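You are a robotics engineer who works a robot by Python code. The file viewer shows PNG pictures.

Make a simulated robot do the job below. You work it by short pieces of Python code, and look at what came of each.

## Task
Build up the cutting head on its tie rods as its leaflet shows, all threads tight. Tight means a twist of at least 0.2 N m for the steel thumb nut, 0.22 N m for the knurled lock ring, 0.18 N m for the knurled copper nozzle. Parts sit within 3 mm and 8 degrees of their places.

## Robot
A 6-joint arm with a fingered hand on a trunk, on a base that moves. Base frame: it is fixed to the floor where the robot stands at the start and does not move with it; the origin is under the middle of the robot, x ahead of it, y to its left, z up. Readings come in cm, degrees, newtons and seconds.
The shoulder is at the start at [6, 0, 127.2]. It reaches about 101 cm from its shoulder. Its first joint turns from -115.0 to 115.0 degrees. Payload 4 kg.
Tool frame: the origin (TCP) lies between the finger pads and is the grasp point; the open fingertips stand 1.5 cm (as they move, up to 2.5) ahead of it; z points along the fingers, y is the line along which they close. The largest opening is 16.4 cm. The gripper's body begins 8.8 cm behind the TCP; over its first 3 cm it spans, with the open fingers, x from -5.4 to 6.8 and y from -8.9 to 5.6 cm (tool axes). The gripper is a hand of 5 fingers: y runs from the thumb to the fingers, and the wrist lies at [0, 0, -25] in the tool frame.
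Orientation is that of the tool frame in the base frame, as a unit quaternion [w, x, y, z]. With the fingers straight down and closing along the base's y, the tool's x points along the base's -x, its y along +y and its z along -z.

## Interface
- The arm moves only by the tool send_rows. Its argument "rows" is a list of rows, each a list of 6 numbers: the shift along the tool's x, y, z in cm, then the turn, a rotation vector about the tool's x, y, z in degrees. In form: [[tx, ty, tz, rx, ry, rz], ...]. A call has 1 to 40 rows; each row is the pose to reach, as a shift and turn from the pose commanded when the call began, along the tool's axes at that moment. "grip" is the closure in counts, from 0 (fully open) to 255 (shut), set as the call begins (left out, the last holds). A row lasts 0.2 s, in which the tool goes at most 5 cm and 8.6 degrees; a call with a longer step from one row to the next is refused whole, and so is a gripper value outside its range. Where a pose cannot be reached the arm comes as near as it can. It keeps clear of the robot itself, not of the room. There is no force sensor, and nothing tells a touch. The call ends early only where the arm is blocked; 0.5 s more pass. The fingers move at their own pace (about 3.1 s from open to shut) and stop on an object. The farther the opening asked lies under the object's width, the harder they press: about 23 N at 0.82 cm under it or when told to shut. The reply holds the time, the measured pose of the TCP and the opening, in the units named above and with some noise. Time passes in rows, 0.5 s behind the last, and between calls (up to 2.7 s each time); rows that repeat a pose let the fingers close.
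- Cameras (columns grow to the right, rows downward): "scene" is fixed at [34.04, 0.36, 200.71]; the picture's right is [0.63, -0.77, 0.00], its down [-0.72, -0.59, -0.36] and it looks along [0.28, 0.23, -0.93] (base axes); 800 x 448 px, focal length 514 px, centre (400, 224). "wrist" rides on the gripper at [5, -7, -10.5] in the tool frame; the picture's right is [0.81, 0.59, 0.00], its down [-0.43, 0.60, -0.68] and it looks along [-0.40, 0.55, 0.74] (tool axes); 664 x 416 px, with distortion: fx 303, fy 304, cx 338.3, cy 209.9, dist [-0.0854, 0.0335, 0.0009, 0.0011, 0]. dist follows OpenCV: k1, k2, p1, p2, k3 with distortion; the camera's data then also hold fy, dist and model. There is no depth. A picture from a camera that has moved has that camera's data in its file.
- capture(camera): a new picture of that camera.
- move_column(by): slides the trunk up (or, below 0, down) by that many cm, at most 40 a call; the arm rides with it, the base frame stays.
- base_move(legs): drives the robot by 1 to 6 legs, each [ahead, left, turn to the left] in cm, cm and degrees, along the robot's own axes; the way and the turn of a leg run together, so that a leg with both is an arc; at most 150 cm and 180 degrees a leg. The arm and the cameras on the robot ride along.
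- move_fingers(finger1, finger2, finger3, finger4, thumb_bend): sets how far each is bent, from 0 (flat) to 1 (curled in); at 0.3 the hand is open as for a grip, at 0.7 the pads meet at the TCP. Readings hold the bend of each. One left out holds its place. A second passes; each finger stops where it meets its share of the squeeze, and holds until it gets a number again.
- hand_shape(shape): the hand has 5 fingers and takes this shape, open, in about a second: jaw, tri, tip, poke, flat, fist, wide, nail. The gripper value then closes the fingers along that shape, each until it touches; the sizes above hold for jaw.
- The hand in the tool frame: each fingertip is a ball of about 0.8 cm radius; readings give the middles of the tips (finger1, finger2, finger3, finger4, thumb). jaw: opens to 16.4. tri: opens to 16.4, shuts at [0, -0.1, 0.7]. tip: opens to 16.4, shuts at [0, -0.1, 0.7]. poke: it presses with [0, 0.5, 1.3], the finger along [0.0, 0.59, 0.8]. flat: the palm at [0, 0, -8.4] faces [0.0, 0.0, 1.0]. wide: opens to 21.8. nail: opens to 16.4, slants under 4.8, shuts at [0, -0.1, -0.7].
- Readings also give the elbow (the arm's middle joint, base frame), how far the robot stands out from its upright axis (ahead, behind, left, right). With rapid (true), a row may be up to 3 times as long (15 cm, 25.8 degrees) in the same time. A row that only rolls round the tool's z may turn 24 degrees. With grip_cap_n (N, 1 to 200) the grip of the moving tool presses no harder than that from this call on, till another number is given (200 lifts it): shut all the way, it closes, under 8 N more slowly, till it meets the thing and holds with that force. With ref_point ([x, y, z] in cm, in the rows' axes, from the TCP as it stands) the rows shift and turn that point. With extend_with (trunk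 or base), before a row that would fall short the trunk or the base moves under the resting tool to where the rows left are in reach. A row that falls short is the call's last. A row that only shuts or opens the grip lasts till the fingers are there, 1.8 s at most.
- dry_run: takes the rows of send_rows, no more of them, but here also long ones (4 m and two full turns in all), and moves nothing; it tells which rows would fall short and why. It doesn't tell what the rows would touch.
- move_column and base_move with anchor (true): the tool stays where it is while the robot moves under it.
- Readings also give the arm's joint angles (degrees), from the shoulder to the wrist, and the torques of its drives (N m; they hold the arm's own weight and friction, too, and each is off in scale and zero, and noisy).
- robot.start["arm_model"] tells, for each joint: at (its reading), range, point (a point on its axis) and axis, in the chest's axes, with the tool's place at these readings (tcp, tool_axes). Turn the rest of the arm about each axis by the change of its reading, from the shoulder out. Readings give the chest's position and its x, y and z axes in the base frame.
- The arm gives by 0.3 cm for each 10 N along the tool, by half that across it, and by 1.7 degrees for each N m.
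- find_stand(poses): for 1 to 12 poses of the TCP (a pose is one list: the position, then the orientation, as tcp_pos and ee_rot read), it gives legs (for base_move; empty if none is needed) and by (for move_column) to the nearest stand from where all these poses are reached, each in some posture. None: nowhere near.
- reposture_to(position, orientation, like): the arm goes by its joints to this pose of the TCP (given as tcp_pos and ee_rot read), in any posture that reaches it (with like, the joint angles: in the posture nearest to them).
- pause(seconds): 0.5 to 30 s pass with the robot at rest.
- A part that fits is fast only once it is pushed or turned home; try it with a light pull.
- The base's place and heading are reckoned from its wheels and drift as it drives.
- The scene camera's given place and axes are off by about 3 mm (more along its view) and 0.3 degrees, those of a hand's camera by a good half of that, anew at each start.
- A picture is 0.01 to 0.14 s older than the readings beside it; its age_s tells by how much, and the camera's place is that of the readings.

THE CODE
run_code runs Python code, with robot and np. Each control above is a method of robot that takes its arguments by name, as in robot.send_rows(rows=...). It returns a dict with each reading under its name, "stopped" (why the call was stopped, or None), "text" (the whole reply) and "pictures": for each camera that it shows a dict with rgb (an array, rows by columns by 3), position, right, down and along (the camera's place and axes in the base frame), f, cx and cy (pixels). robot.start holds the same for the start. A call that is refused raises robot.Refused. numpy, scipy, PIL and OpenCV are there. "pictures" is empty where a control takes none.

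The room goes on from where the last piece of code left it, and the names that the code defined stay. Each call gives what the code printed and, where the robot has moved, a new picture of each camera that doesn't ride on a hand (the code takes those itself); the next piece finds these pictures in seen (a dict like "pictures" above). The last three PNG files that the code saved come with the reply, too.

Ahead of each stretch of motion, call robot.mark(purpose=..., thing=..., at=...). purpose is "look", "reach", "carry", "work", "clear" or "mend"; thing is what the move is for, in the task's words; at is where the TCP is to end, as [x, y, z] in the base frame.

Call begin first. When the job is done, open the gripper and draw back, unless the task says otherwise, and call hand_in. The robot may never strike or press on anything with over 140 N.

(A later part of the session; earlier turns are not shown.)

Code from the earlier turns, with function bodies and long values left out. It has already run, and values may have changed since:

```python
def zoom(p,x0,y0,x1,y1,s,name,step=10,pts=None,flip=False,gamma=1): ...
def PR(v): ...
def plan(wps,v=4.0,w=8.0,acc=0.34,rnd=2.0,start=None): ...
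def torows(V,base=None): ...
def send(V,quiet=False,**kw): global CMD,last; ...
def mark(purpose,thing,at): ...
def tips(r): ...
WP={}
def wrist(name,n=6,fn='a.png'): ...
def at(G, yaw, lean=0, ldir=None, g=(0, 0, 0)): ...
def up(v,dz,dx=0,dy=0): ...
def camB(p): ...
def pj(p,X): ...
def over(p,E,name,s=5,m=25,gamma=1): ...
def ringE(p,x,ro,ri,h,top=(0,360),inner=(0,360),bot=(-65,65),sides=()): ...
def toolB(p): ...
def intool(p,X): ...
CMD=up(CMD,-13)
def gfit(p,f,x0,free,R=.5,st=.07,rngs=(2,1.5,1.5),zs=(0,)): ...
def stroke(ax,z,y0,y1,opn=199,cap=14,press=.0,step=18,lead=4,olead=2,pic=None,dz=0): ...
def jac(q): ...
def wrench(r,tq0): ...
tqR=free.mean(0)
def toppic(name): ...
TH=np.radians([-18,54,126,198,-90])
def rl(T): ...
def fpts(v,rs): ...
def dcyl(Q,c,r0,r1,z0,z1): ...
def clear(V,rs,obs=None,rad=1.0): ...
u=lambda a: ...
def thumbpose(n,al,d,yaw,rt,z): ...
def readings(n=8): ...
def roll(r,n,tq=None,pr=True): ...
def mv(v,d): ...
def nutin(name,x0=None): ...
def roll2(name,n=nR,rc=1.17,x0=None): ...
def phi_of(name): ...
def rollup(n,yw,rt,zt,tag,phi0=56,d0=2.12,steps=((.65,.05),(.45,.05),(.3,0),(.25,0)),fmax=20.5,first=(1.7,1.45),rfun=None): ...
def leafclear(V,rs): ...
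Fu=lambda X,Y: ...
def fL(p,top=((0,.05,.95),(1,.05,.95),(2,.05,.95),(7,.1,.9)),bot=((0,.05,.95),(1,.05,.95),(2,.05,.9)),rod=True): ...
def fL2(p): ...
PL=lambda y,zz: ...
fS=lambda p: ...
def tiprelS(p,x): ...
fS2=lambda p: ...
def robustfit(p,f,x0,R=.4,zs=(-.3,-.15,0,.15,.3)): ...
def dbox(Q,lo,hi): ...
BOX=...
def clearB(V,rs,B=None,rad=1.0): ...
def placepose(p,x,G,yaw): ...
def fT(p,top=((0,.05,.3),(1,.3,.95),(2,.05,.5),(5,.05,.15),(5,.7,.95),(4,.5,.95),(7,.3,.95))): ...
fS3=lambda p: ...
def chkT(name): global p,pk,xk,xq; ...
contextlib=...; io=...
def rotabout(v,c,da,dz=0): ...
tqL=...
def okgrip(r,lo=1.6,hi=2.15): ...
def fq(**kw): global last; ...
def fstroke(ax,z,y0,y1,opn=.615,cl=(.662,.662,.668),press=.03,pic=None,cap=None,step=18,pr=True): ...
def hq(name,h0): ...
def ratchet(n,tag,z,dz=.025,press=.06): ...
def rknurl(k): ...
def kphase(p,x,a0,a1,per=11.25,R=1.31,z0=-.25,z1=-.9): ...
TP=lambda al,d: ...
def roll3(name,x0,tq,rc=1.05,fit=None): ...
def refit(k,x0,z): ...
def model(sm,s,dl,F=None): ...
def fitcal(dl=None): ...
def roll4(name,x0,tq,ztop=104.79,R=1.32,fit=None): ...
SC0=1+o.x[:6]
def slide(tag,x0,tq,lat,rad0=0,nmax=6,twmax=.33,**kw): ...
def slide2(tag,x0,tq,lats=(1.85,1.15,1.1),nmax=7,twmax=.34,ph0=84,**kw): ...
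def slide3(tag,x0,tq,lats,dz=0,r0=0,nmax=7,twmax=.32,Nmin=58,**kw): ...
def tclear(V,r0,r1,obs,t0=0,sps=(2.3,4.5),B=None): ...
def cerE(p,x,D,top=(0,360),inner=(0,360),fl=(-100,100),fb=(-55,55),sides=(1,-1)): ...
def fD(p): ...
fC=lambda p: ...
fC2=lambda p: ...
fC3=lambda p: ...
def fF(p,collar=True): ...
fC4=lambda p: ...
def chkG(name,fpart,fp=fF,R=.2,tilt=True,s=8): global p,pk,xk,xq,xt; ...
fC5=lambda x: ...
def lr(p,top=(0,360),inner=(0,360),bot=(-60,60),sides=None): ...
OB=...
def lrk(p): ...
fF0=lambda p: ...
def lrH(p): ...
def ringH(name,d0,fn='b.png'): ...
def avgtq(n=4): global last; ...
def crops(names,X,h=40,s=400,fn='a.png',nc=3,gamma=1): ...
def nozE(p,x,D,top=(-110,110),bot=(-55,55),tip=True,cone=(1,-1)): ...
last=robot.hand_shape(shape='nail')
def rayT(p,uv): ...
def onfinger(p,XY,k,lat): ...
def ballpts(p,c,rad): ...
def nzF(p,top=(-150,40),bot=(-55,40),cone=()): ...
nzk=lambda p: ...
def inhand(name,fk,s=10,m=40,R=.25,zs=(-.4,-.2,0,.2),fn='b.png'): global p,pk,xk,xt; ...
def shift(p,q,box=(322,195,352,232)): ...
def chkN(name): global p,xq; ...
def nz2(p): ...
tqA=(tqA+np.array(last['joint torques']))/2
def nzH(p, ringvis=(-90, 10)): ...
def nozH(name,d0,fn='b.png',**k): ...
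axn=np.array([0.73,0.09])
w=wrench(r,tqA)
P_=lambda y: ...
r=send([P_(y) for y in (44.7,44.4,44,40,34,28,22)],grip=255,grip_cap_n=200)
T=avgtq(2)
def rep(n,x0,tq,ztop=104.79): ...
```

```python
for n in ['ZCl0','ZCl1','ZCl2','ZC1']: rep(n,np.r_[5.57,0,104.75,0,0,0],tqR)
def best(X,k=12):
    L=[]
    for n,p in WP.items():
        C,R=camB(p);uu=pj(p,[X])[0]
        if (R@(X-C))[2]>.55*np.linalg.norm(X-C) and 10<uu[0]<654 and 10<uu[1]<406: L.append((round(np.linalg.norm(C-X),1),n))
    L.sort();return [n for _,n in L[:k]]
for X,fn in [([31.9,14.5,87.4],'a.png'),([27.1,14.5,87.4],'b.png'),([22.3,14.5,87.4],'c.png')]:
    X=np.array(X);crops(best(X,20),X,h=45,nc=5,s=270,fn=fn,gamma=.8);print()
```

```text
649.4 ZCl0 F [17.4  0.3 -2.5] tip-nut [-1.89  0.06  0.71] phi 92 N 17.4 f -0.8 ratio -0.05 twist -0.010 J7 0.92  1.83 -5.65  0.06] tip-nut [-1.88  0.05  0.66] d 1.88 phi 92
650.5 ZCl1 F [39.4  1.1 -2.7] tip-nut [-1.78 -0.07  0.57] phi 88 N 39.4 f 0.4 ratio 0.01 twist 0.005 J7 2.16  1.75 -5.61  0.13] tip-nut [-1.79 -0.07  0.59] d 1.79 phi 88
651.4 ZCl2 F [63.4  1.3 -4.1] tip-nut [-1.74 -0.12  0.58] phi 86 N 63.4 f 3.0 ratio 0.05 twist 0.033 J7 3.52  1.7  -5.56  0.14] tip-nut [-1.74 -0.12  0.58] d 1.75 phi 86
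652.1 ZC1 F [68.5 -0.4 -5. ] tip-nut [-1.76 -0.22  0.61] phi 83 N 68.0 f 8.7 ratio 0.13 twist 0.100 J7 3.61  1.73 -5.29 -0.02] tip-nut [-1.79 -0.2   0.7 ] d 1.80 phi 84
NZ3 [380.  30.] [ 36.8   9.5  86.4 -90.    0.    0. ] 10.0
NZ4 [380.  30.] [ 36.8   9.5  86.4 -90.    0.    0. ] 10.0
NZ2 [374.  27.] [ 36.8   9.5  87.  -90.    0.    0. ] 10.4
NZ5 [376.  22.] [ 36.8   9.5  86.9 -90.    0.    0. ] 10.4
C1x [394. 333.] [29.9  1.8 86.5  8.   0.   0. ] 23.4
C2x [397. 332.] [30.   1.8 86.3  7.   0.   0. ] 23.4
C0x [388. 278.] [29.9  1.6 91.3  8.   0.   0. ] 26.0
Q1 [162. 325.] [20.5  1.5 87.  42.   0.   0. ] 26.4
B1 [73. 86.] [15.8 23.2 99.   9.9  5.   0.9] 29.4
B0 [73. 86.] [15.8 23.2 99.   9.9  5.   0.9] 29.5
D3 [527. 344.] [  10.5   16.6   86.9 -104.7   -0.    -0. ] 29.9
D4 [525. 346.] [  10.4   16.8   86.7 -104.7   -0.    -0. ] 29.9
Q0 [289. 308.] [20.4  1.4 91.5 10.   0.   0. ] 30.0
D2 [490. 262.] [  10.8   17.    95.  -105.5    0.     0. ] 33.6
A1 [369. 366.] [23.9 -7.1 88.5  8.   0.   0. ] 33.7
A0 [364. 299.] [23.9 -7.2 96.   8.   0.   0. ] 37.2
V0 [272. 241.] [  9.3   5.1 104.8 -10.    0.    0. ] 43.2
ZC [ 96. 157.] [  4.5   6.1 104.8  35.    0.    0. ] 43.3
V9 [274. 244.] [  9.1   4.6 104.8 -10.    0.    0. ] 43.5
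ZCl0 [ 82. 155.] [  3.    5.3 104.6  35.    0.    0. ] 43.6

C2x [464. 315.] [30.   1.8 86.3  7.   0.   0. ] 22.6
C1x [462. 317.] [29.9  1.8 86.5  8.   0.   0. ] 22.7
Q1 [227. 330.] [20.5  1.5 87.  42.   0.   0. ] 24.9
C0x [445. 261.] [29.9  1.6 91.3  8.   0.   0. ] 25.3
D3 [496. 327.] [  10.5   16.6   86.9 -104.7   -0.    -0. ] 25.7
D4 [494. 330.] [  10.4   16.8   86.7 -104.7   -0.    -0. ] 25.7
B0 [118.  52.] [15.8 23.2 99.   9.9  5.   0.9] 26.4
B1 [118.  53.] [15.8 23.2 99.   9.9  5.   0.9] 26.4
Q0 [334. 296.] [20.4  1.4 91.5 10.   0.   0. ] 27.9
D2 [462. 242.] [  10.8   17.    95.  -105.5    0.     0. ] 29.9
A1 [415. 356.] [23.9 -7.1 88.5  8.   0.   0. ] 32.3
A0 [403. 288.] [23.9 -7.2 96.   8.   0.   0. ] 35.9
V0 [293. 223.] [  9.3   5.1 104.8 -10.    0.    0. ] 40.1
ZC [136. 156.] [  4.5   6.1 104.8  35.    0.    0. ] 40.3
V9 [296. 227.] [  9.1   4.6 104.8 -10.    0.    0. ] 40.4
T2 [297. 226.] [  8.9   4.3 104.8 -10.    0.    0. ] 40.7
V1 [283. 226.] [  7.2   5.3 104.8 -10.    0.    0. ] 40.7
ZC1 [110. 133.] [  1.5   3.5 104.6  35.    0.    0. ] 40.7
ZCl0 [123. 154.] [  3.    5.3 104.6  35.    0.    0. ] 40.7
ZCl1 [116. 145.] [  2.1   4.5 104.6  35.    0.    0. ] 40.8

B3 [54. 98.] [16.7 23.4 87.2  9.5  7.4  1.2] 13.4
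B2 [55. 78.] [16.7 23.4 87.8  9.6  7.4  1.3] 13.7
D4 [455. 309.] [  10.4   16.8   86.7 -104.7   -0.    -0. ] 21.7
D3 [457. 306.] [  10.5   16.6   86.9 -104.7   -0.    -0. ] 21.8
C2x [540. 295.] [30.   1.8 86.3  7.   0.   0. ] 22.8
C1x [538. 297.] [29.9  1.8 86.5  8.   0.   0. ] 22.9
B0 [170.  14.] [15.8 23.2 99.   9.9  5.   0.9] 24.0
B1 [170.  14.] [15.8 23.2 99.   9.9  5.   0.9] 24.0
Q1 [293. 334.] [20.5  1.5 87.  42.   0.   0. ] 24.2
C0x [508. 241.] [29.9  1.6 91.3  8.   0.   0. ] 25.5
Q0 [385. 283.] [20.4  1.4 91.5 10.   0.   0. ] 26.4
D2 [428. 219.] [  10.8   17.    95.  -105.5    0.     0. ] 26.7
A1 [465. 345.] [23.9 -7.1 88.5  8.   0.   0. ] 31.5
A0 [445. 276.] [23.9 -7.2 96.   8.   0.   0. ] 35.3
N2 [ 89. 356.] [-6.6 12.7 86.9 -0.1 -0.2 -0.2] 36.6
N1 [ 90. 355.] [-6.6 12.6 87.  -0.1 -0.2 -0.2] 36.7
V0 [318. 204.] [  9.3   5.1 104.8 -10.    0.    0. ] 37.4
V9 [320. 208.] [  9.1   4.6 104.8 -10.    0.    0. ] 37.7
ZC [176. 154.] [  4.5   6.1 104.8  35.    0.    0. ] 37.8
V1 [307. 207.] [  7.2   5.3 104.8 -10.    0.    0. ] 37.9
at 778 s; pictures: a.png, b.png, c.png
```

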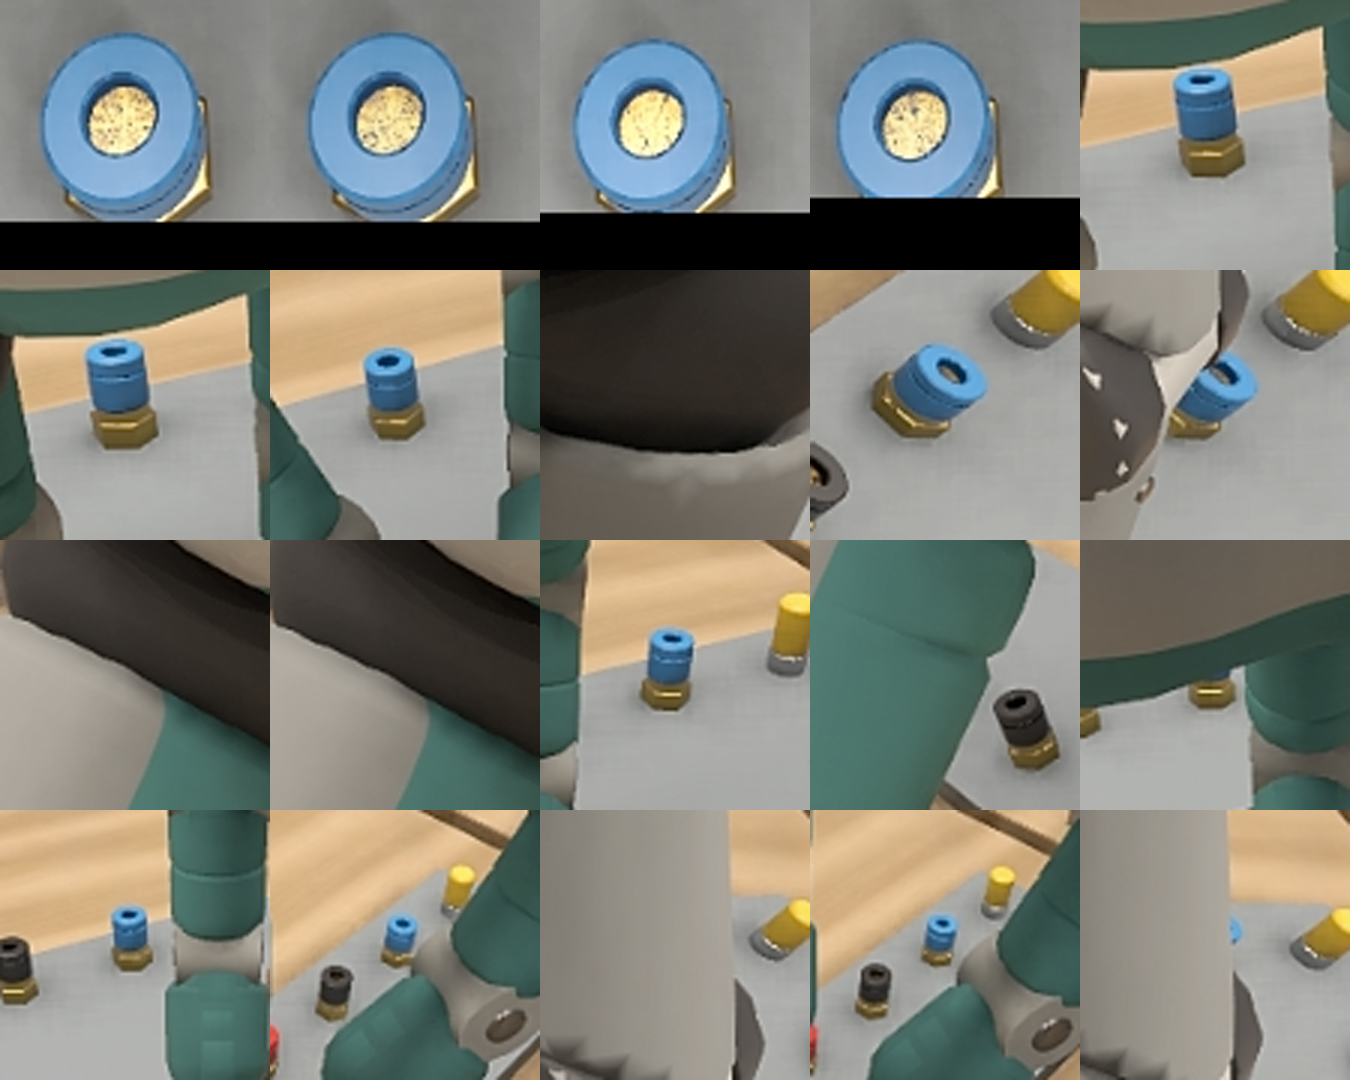

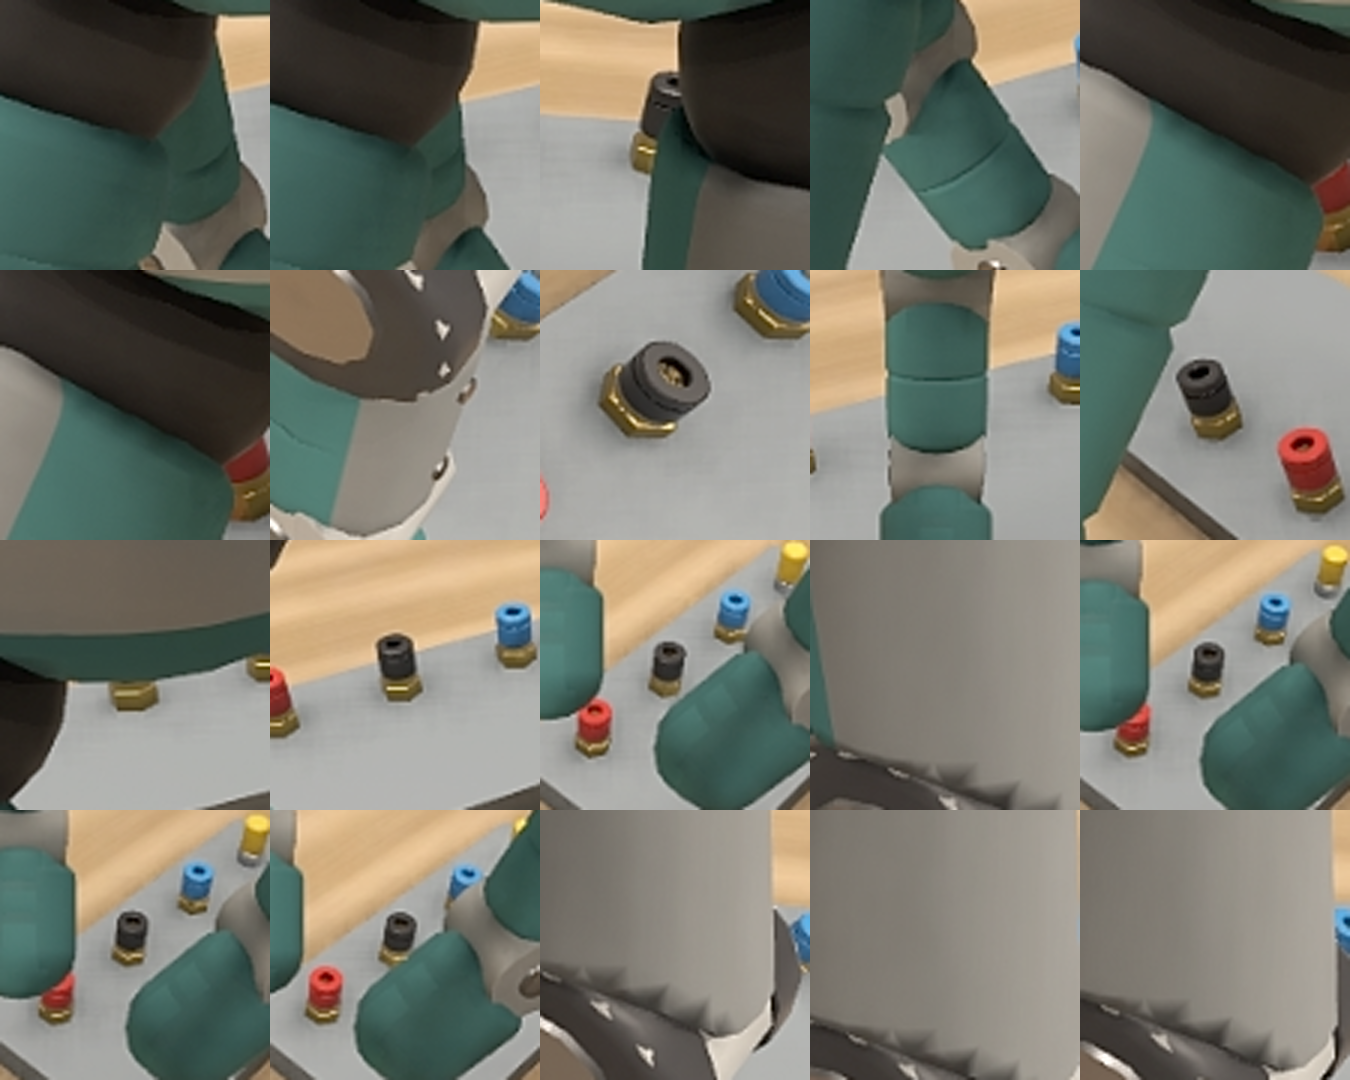

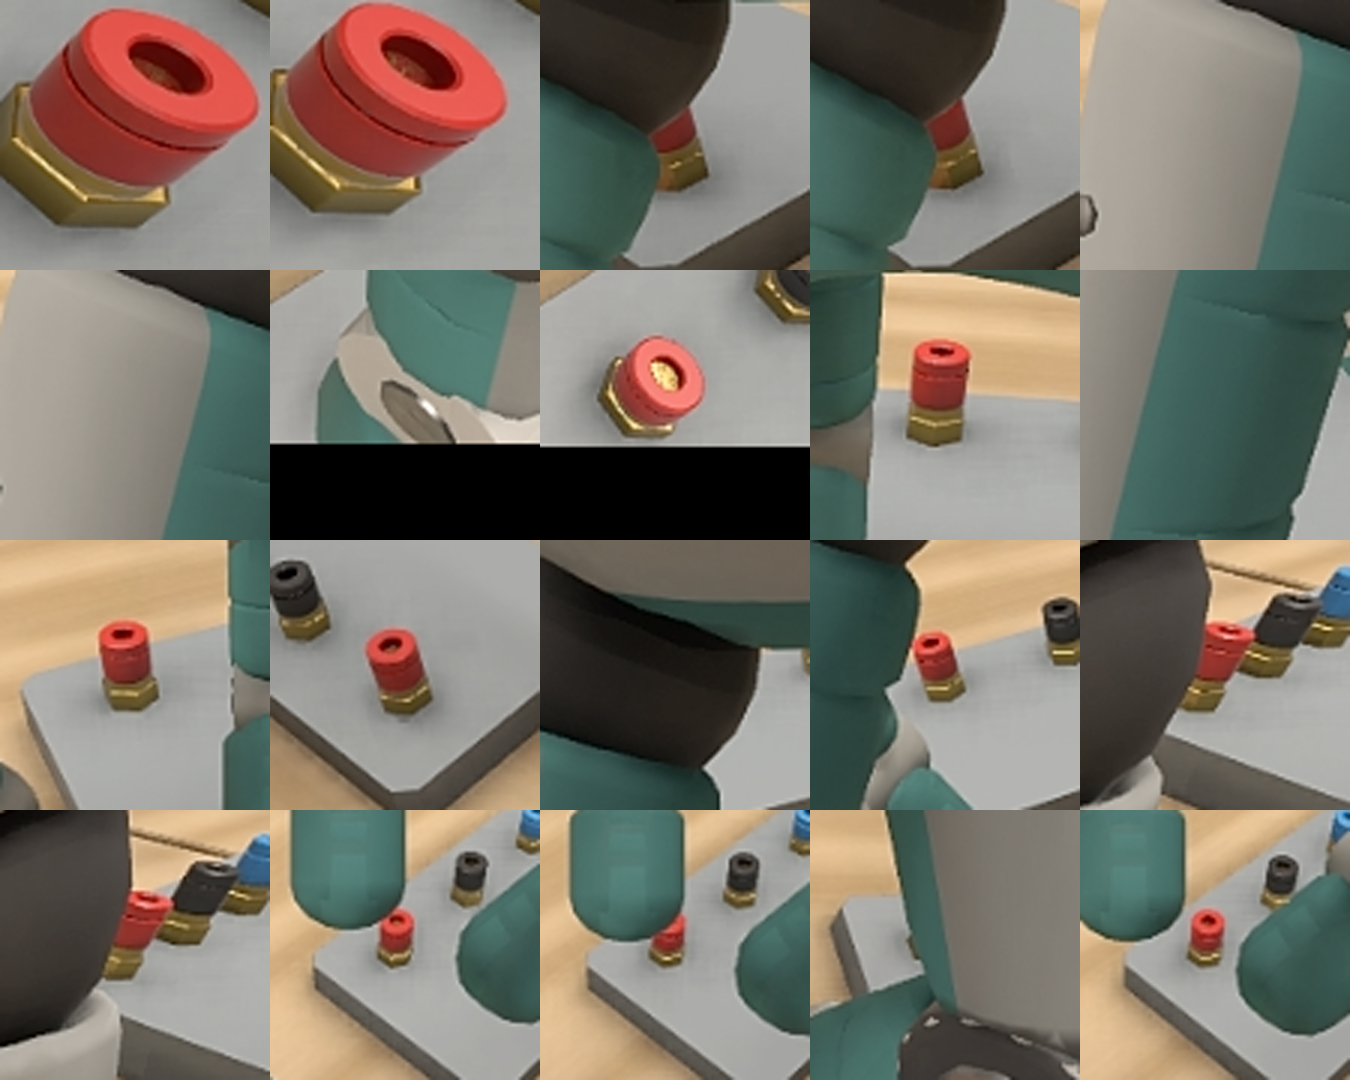

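```python
for n,XY in [('LR2',(272,662)),('LR1',(178,697)),('NZ7',(288,656)),('NZ1',(231,678)),('NZ2',(162,700))]:
    print(n,onfinger(WP[n],XY,0,-1.1),WP[n]['r']['bend'][0],rl(WP[n]['r']['fingertips'])[0][0],rl(WP[n]['r']['fingertips'])[2][0])
def fpts2(v,rs,nail=True):
    # centre lines with radii; rs: tip radius per finger
    p,R=PR(v);out=[]
    for th,r in zip(TH,rs):
        e=np.array([np.cos(th),np.sin(th),0.]);P=lambda a,z:e*a+[0,0,z]
        if r>11: pts=[P(11.8,-1),P(11,-3),P(9.6,-6),P(4.8,-9.6)]
        elif r>8: pts=[P(r,.5),P(9.5,-1.7),P(8.4,-5),P(4.8,-9.6)]
        elif nail: pts=[P(r,-.75),P(r+2.05,-1.25),P(r+3.8,-4.2),P(4.8,-9.6)]
        else: pts=[P(r,.65),P(r+1.5,-.9),P(4.1+.62*r,-4.05),P(4.8,-9.6)]
        S=np.r_[np.linspace(pts[0],pts[1],6),np.linspace(pts[1],pts[2],8),np.linspace(pts[2],pts[3],12)];out.append(S@R.T+p)
    return np.array(out)
RAD=np.r_[np.full(6,.97),np.full(7,.95),np.full(13,1.3)]
def clear2(V,rs,obs,B={},nail=True,dz=.15):
    Q=np.array([fpts2(up(v,dz),rs,nail) for v in np.atleast_2d(V)]);o={}
    for k,c in obs.items(): o[k]=(dcyl(Q.reshape(-1,26,3),*c).reshape(len(Q),5,26)-RAD).min((0,2)).round(1).tolist()
    for k,c in B.items(): o[k]=(dbox(Q,*c)-RAD).min((0,2)).round(1).tolist()
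    return o
C0=np.array([.76,-.06])
TOP={'cone':OB['cone'],'ring':(C0,1.9,1.9,106.1,107.5),'knurl':(C0,1.3,1.3,107.5,109.25),'tipc':(C0,1.1,.25,109.25,110.45)}
nL=lambda y,dz=0:at([-4.04,0.1,104.07+dz],y,8,y-108,g=(0,0,-.8))
nR=lambda y,dz=0:at([5.57,0.05,104.07+dz],y,8,y+108,g=(0,0,-.8))
for nm,f,ys,o in [('L',nL,(1,-8,-17),'nutR'),('R',nR,(-35,-44,-53),'nutL')]:
    ob=dict(TOP);ob[o]=OB[o] if o=='nutL' else (np.array([5.57,0]),1.32,1.32,102.8,104.75)
    print(nm,'descent',clear2([f(ys[0],d) for d in np.arange(0,8,.5)],[11.8,2.7,2.7,11.8,2.7],ob))
    for y in ys: print(nm,y,f(y).round(2),clear2(f(y),[9.4,1.8,1.8,9.4,1.8],ob,{k:BOX[k] for k in('stackA','stackB','stackC')}))
```

```text
LR2 (np.float64(7.62), np.float64(-5.2)) 0.26 9.58 0.37
LR1 (np.float64(8.18), np.float64(-5.68)) 0.0 11.75 -0.96
NZ7 (np.float64(7.51), np.float64(-5.1)) 0.15 10.68 -0.21
NZ1 (np.float64(7.89), np.float64(-5.41)) 0.0 11.78 -0.88
NZ2 (np.float64(8.25), np.float64(-5.77)) 0.0 11.85 -0.95
L descent {'cone': [9.9, 4.0, 1.3, 4.0, 2.7], 'ring': [8.6, 3.9, 1.2, 2.7, 2.5], 'knurl': [8.4, 4.5, 1.8, 1.5, 3.1], 'tipc': [8.6, 4.7, 2.0, 1.1, 3.3], 'nutR': [14.7, 9.1, 5.7, 1.7, 7.6]}
L 1 [ -3.93   0.07 103.28   1.    -2.34  -7.65] {'cone': [9.8, 3.3, 1.3, 2.3, 2.3], 'ring': [8.6, 3.7, 1.7, 1.2, 2.7], 'knurl': [8.4, 5.0, 2.7, 0.4, 4.0], 'tipc': [8.6, 6.3, 2.9, 0.4, 4.9], 'nutR': [14.7, 8.5, 5.9, 0.4, 7.4], 'stackA': [9.4, 2.1, 0.6, 0.9, 1.3], 'stackB': [7.8, 0.6, 0.5, 0.6, 0.5], 'stackC': [6.7, 0.3, 0.6, 1.1, 0.6]}
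L -8 [ -3.94   0.05 103.28  -8.    -3.51  -7.19] {'cone': [9.9, 3.1, 0.9, 2.7, 2.6], 'ring': [8.7, 3.6, 1.1, 1.5, 2.9], 'knurl': [8.5, 4.8, 2.0, 0.9, 4.2], 'tipc': [8.7, 6.2, 2.3, 1.0, 5.5], 'nutR': [14.7, 8.3, 5.3, 1.9, 7.7], 'stackA': [9.8, 1.8, 0.6, 1.0, 1.5], 'stackB': [8.1, 0.5, 0.5, 1.5, 0.5], 'stackC': [6.9, 0.3, 0.5, 2.2, 0.6]}
L -17 [ -3.95   0.04 103.28 -17.    -4.59  -6.55] {'cone': [9.9, 2.9, 0.4, 3.3, 2.8], 'ring': [8.7, 3.4, 0.5, 2.0, 3.1], 'knurl': [8.5, 4.7, 1.3, 1.5, 4.4], 'tipc': [8.7, 6.0, 1.5, 1.6, 5.7], 'nutR': [14.7, 8.0, 4.7, 3.3, 8.0], 'stackA': [10.0, 1.6, 0.5, 1.9, 1.7], 'stackB': [8.3, 0.3, 0.5, 2.6, 0.6], 'stackC': [7.1, 0.4, 0.5, 3.4, 0.5]}
R descent {'cone': [4.2, 2.8, 4.6, 9.2, 1.2], 'ring': [2.8, 2.7, 4.5, 7.9, 1.0], 'knurl': [1.6, 3.3, 5.1, 7.7, 1.6], 'tipc': [1.3, 3.5, 5.3, 7.9, 1.8], 'nutL': [1.8, 7.6, 9.9, 13.7, 5.7]}
R -35 [  5.46   0.08 103.28 -35.     2.34   7.65] {'cone': [2.4, 2.4, 3.7, 9.0, 1.2], 'ring': [1.3, 2.8, 4.1, 7.9, 1.5], 'knurl': [0.6, 4.1, 5.3, 7.7, 2.5], 'tipc': [0.6, 5.1, 6.6, 7.9, 2.7], 'nutL': [0.5, 7.5, 9.0, 13.7, 5.8], 'stackA': [0.9, 1.3, 2.7, 7.5, 0.7], 'stackB': [0.7, 0.5, 1.1, 6.6, 0.5], 'stackC': [1.3, 0.7, 0.3, 6.6, 0.5]}
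R -44 [  5.47   0.1  103.28 -44.     3.51   7.19] {'cone': [2.9, 2.7, 3.8, 8.7, 0.8], 'ring': [1.7, 3.0, 4.2, 7.6, 0.9], 'knurl': [1.1, 4.3, 5.4, 7.4, 1.8], 'tipc': [1.2, 5.6, 6.6, 7.5, 2.0], 'nutL': [2.0, 7.7, 9.1, 13.1, 5.3], 'stackA': [1.2, 1.5, 2.7, 7.0, 0.6], 'stackB': [1.7, 0.5, 1.2, 6.4, 0.5], 'stackC': [2.5, 0.7, 0.4, 6.6, 0.5]}
R -53 [  5.48   0.11 103.28 -53.     4.59   6.55] {'cone': [3.5, 2.9, 3.8, 8.2, 0.2], 'ring': [2.2, 3.2, 4.2, 7.2, 0.2], 'knurl': [1.7, 4.5, 5.4, 7.0, 1.0], 'tipc': [1.8, 5.8, 6.7, 7.2, 1.3], 'nutL': [3.4, 8.0, 9.1, 12.5, 4.7], 'stackA': [2.1, 1.7, 2.8, 6.4, 0.5], 'stackB': [2.8, 0.6, 1.2, 6.2, 0.5], 'stackC': [3.7, 0.6, 0.4, 6.7, 0.5]}
at 778 s; pictures: none, as the robot has not moved
```

```python
nL=lambda y,dz=0,c=(-4.04,.1):at([c[0],c[1],104.07+dz],y,9,y-108,g=(0,0,-.8))
nR=lambda y,dz=0,c=(5.57,.05):at([c[0],c[1],104.07+dz],y,9,y+108,g=(0,0,-.8))
mark('clear','knurled copper nozzle',[0.73,0.09,111.3])
c0=CMD.copy()
V=[c0+[0,0,0,1,0,0],c0+[0,0,0,2,0,0],c0+[0,0,.4,2,0,0],c0+[0,0,1.6,1,0,0],c0+[0,0,2.9,-1,0,0],c0+[0,0,3.5,-3,0,0]]
r=send(V,grip=196,quiet=True);tips(r);nozH('NS5',1.72,'c.png')
mark('reach','left steel thumb nut',nL(-2))
W=[nL(-2,8.1),nL(-2,1.6)]
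V=plan(W,v=2.6,w=7,rnd=1.2);ob=dict(TOP);ob['nutR']=(np.array([5.57,0]),1.32,1.32,102.8,104.75)
print(len(V),clear2(V,[11.8,2.7,2.7,11.8,2.7],ob));print(robot.dry_run(rows=torows(V))['text'])
```

```text
bend [0.09, 0.66, 0.66, 0.07, 0.54] r [11.59  2.7   2.65 11.56  2.71] z [-0.94 -0.81 -0.73 -0.96 -0.72] lat [ 0.05  0.09 -0.05 -0.01  0.06] w 3.82
fit [  0.56  -0.43 108.12   1.62] med 0.2 in 0.81 sd [0.01 0.03 0.06 0.02]
NS5 knurl top above ring top 1.625 tool [ 0.16 -0.1   1.85]
8 {'cone': [10.9, 4.1, 1.4, 5.0, 3.0], 'ring': [9.6, 3.8, 1.0, 3.8, 2.6], 'knurl': [9.2, 2.5, 1.6, 3.0, 2.3], 'tipc': [9.4, 2.4, 2.0, 2.5, 1.9], 'nutR': [15.6, 8.8, 5.7, 3.2, 7.5]}
every row is in reach
fingertips at the last pose, as now bent (base frame): [[47.7, 31.5, 104.5], [58.0, 27.9, 105.5], [60.1, 25.5, 105.9], [61.6, 14.7, 107.7], [55.3, 23.7, 105.9]]
at 780 s; pictures: scene, c.png
```

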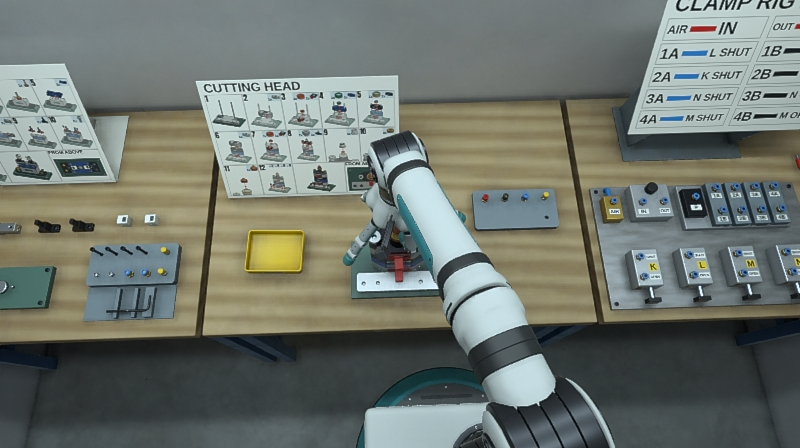

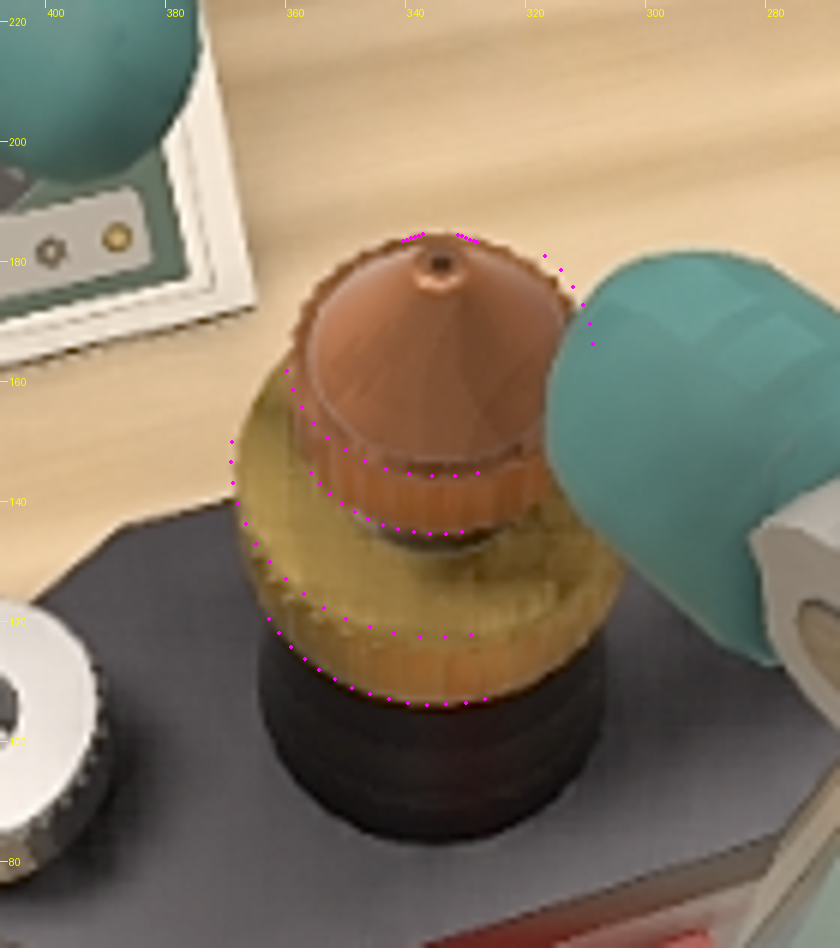

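```python
r=send(V);tqB=np.array(r['joint torques']);p=wrist('TL0')
def nutfit(name,c,top=(60,300)):
    p=WP[name];f=lambda x:ringE(p,x,1.26,.5,1.12,top=top,bot=(-50,15))
    x=gfit(p,f,np.r_[c,104.72,0,0,0],[0,1,2],R=.5,zs=(-.15,0,.15));over(p,f(x),'b.png',s=8,m=50,gamma=.7)
    t,R=toolB(p);g=t+R@[.06,.11,-.8];print('grip centre',g.round(2),'nut top - grip centre',(x[:3]-g).round(2));return x[:3]-g
d=nutfit('TL0',[-4.04,0],top=(-200,20))
```

```text
t 781.9 meas [ -3.92  -0.15 104.99  -1.75  -2.89  -8.63] d [ 0.01 -0.2   0.11  0.25  0.19 -0.17] w 3.82 q [-27.5, 14.1, 0.0, 107.2, -6.9, 65.2, 32.4] tq [0.93, -17.45, 0.74, -6.86, 0.03, 0.17, 0.01] chest z 114.14 
fit [ -4.15  -0.03 104.81   0.     0.     0.  ] med 0.13 in 0.94 sd [0.01 0.01 0.02]
grip centre [ -4.17  -0.05 105.8 ] nut top - grip centre [ 0.02  0.02 -1.  ]
at 782 s; pictures: scene, a.png, b.png
```

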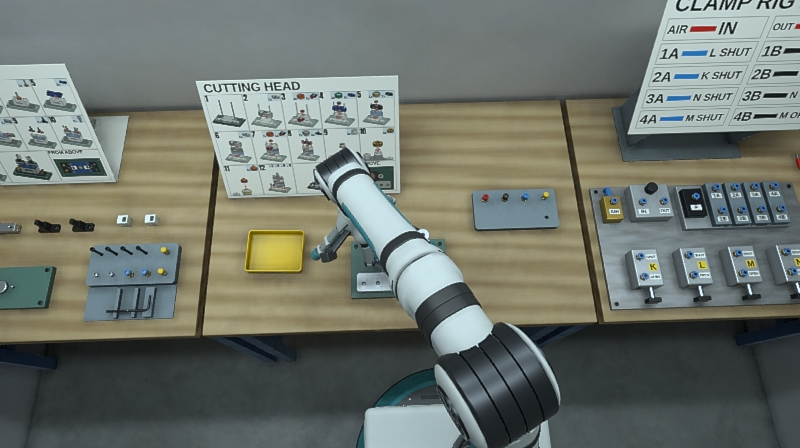

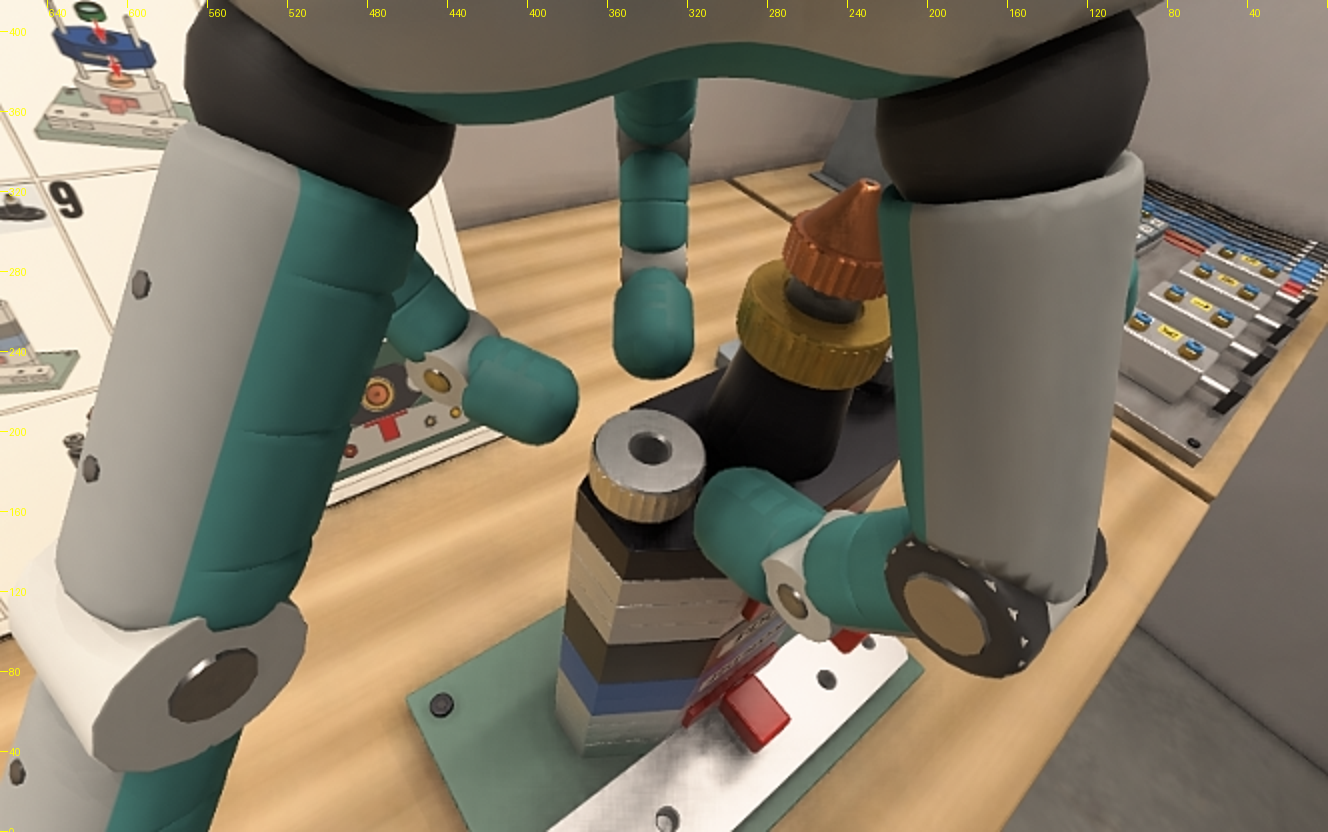

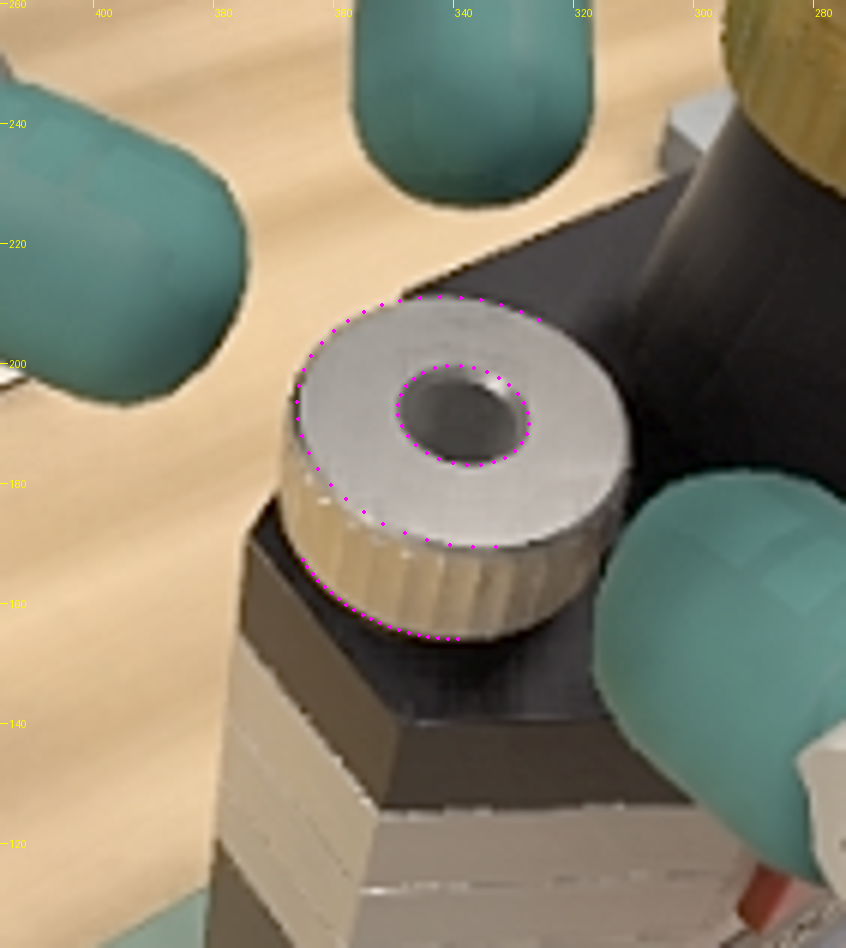

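```python
r=send([nL(-2,1.0),nL(-2,.4),nL(-2,.12)],quiet=True);print(wrench(r,tqB).round(2),r['joint torques']);tqB=(tqB+np.array(r['joint torques']))/2
wrist('TL1',fn=None);d=nutfit('TL1',[-4.1,0],top=(-200,20))
assert np.hypot(d[0],d[1])<.2 and .3<d[2]<.65
mark('work','left steel thumb nut',nL(-17))
r=send([nL(y,.12) for y in (-2.3,-2.6,-3,-3.5,-4.5,-8,-12,-16,-18)],grip=255,grip_cap_n=200);print(wrench(r,tqB).round(2));tips(r)
T=avgtq(2);print(T[:,6],wrench(last,tqB).round(2));tips(last);p=wrist('TL2')
```

```text
[ 0.02  0.62  1.73 -0.03] [0.98, -17.31, 0.76, -6.22, -0.08, 0.01, -0.02]
fit [ -3.96   0.01 104.69   0.     0.     0.  ] med 0.11 in 0.95 sd [0.01 0.01 0.02]
grip centre [ -4.09  -0.01 104.28] nut top - grip centre [0.12 0.02 0.42]
t 785.6 meas [ -4.05  -0.11 103.65 -17.66  -4.85  -7.41] d [-0.11 -0.13  0.25  0.34  0.44 -0.13] w 1.97 q [-26.6, 15.9, 0.0, 107.0, -4.9, 64.7, 46.5] tq [2.12, -19.81, 0.92, -6.41, -0.27, 1.22, 0.07] chest z 114.21 
[-4.37 -2.03 -4.38  0.09]
bend [0.26, 0.72, 0.71, 0.27, 0.59] r [9.45 1.62 1.84 9.4  1.63] z [ 0.39 -0.77 -0.65  0.43 -0.79] lat [-0.08  0.22  0.21 -0.   -0.01] w 1.97
[0.06 0.11] [-5.19 -2.39 -5.16  0.12]
bend [0.27, 0.72, 0.71, 0.27, 0.59] r [9.36 1.75 1.93 9.4  1.63] z [ 0.53 -0.73 -0.65  0.43 -0.79] lat [ 0.04  0.18  0.15 -0.   -0.01] w 1.97
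at 787 s; pictures: scene, b.png, a.png
```

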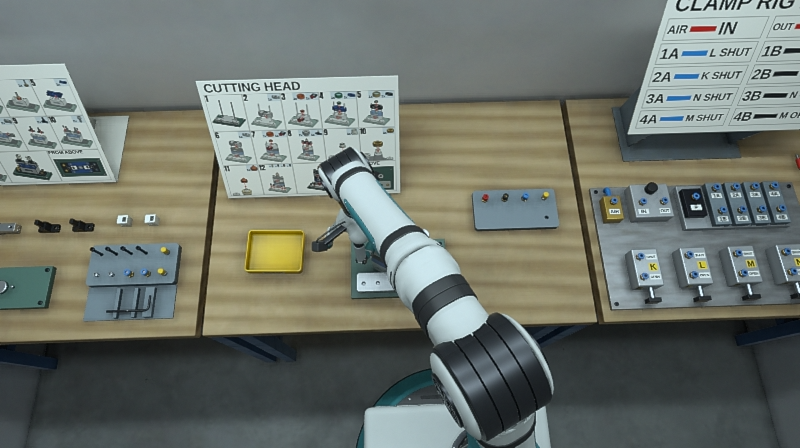

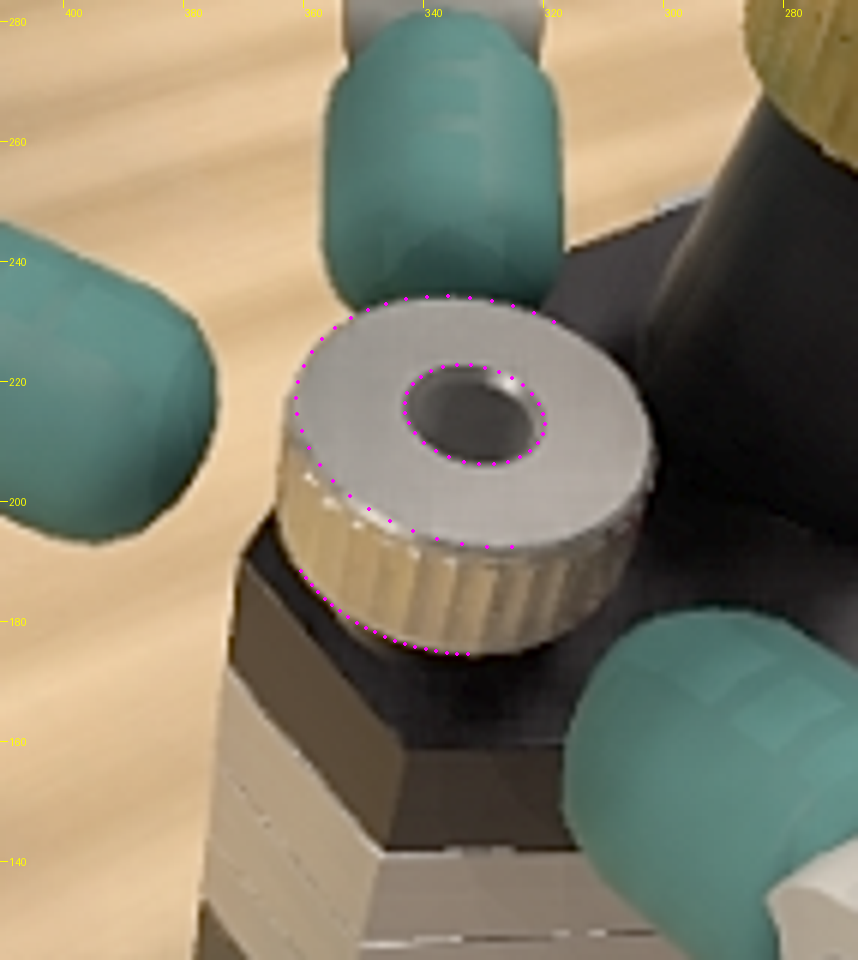

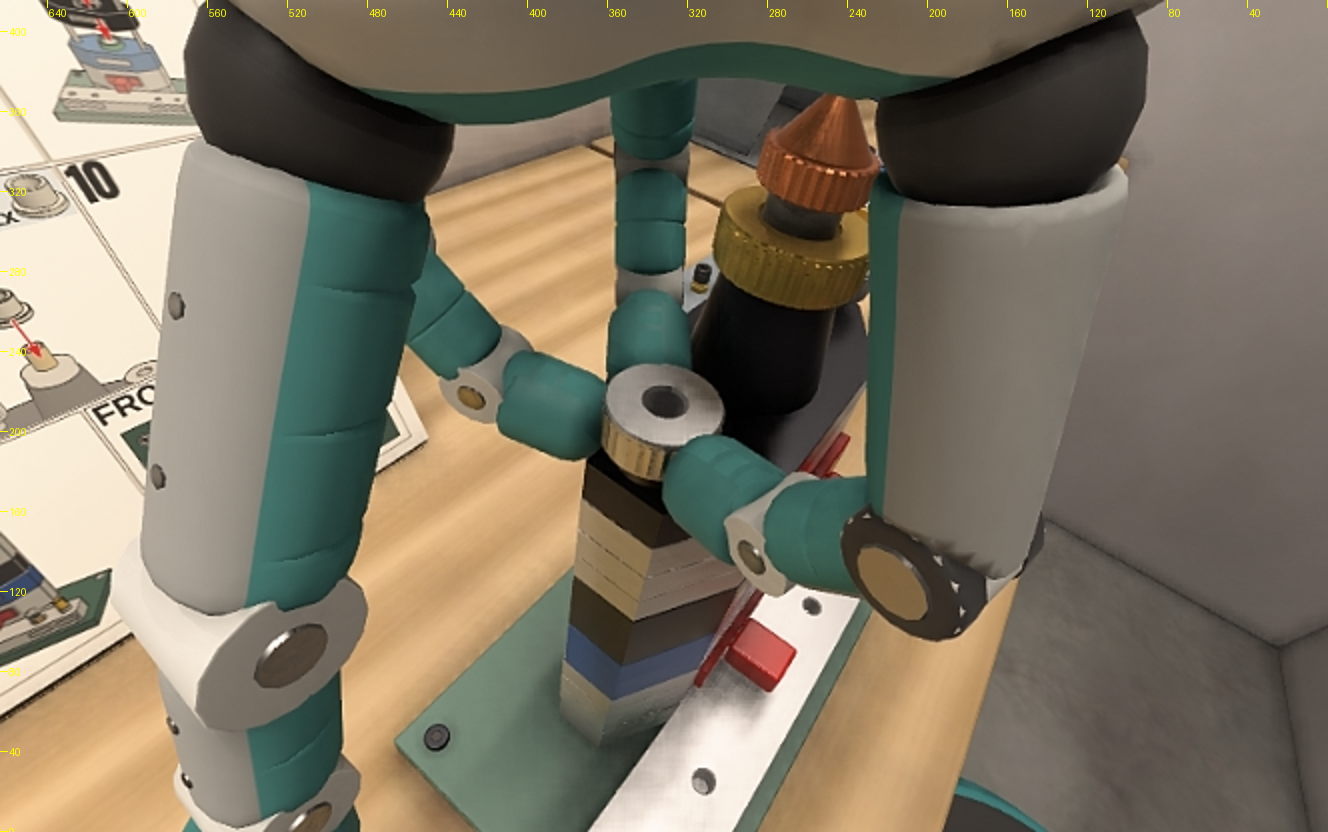

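```python
def nLs(y,s,dz): 
    v=nL(y,dz);return mv(v,-s*u(y))
ob=dict(TOP);print(clear2(nLs(-24,.3,0),[9.4,1.8,1.8,9.4,1.8],ob))
r=send([nLs(-20,.1,.08),nLs(-22,.2,.04),nLs(-24,.3,0)]);print(wrench(r,tqB).round(2));tips(r)
T=avgtq(1);print(T[:,6],wrench(last,tqB).round(2));p=wrist('TL3',fn=None);zoom(p,250,140,430,310,6,'a.png',step=20,flip=True,gamma=.55)
```

```text
{'cone': [10.1, 3.0, 0.3, 3.6, 3.2], 'ring': [9.0, 3.5, 0.2, 2.4, 3.5], 'knurl': [8.8, 4.8, 0.9, 1.8, 4.7], 'tipc': [9.0, 6.1, 1.2, 2.0, 6.0]}
t 787.5 meas [ -4.12   0.03 103.46 -23.69  -5.7   -6.66] d [ 0.1  -0.11  0.18  0.31  0.33  0.03] w 1.97 q [-26.2, 16.5, 0.0, 106.2, -3.7, 65.4, 51.4] tq [0.64, -18.33, 0.82, -6.7, 0.9, -0.08, 0.19] chest z 114.16 
[ 2.35 -1.95 -0.46  0.22]
bend [0.27, 0.72, 0.71, 0.27, 0.59] r [9.36 1.72 1.93 9.4  1.86] z [ 0.53 -0.8  -0.65  0.43 -0.78] lat [ 0.04 -0.37  0.15 -0.   -0.02] w 1.97
[0.16] [ 2.92 -2.58 -0.82  0.2 ]
at 788 s; pictures: scene, a.png
```

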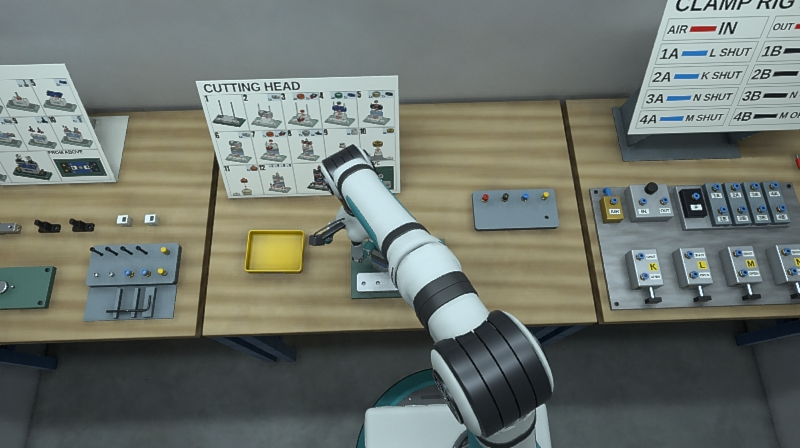

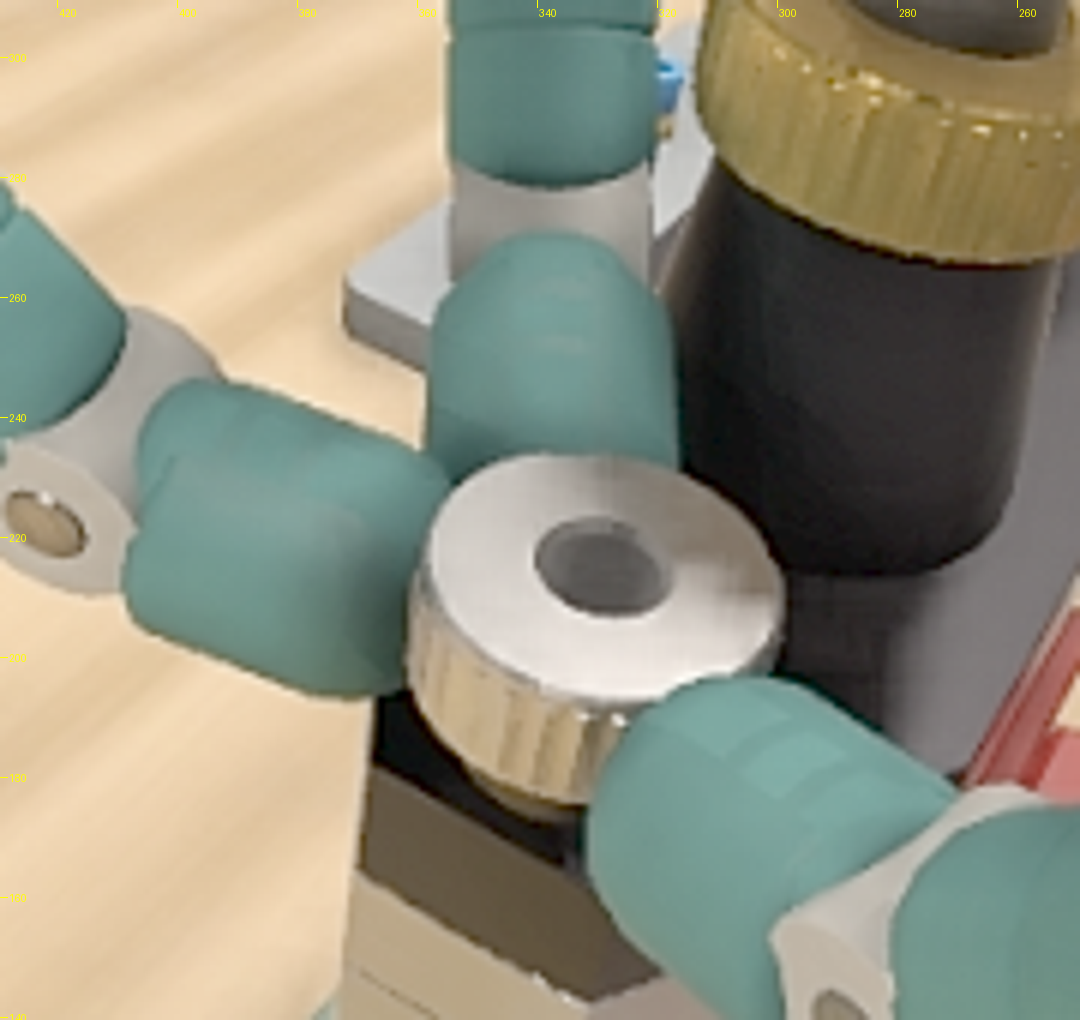

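```python
def nLs(y,s,dz,sy=0): 
    v=nL(y,dz);return mv(v,-s*u(y)+sy*u(y+90))
r=send([nLs(-25,.38,0,.18),nLs(-27,.52,0,.35)]);print(wrench(r,tqB).round(2));tips(r)
T=avgtq(1);print(T[:,6],wrench(last,tqB).round(2));p=wrist('TL4',fn=None);zoom(p,250,140,430,310,6,'a.png',step=20,flip=True,gamma=.55)
```

```text
t 788.9 meas [ -4.48   0.43 103.48 -26.82  -6.5   -6.27] d [-0.22 -0.13  0.2   0.18 -0.14  0.09] w 1.91 q [-25.8, 17.4, 0.0, 105.1, -3.0, 66.0, 53.8] tq [2.68, -19.45, 0.78, -7.08, -0.72, -0.11, 0.05] chest z 114.19 
[-1.43  3.03 -1.52  0.06]
bend [0.27, 0.74, 0.71, 0.27, 0.59] r [9.36 1.29 1.85 9.4  1.75] z [ 0.53 -1.03 -0.84  0.43 -0.68] lat [ 0.04 -0.2  -0.26 -0.   -0.06] w 1.91
[0.04] [-2.48  3.73 -2.04  0.04]
at 789 s; pictures: scene, a.png
```

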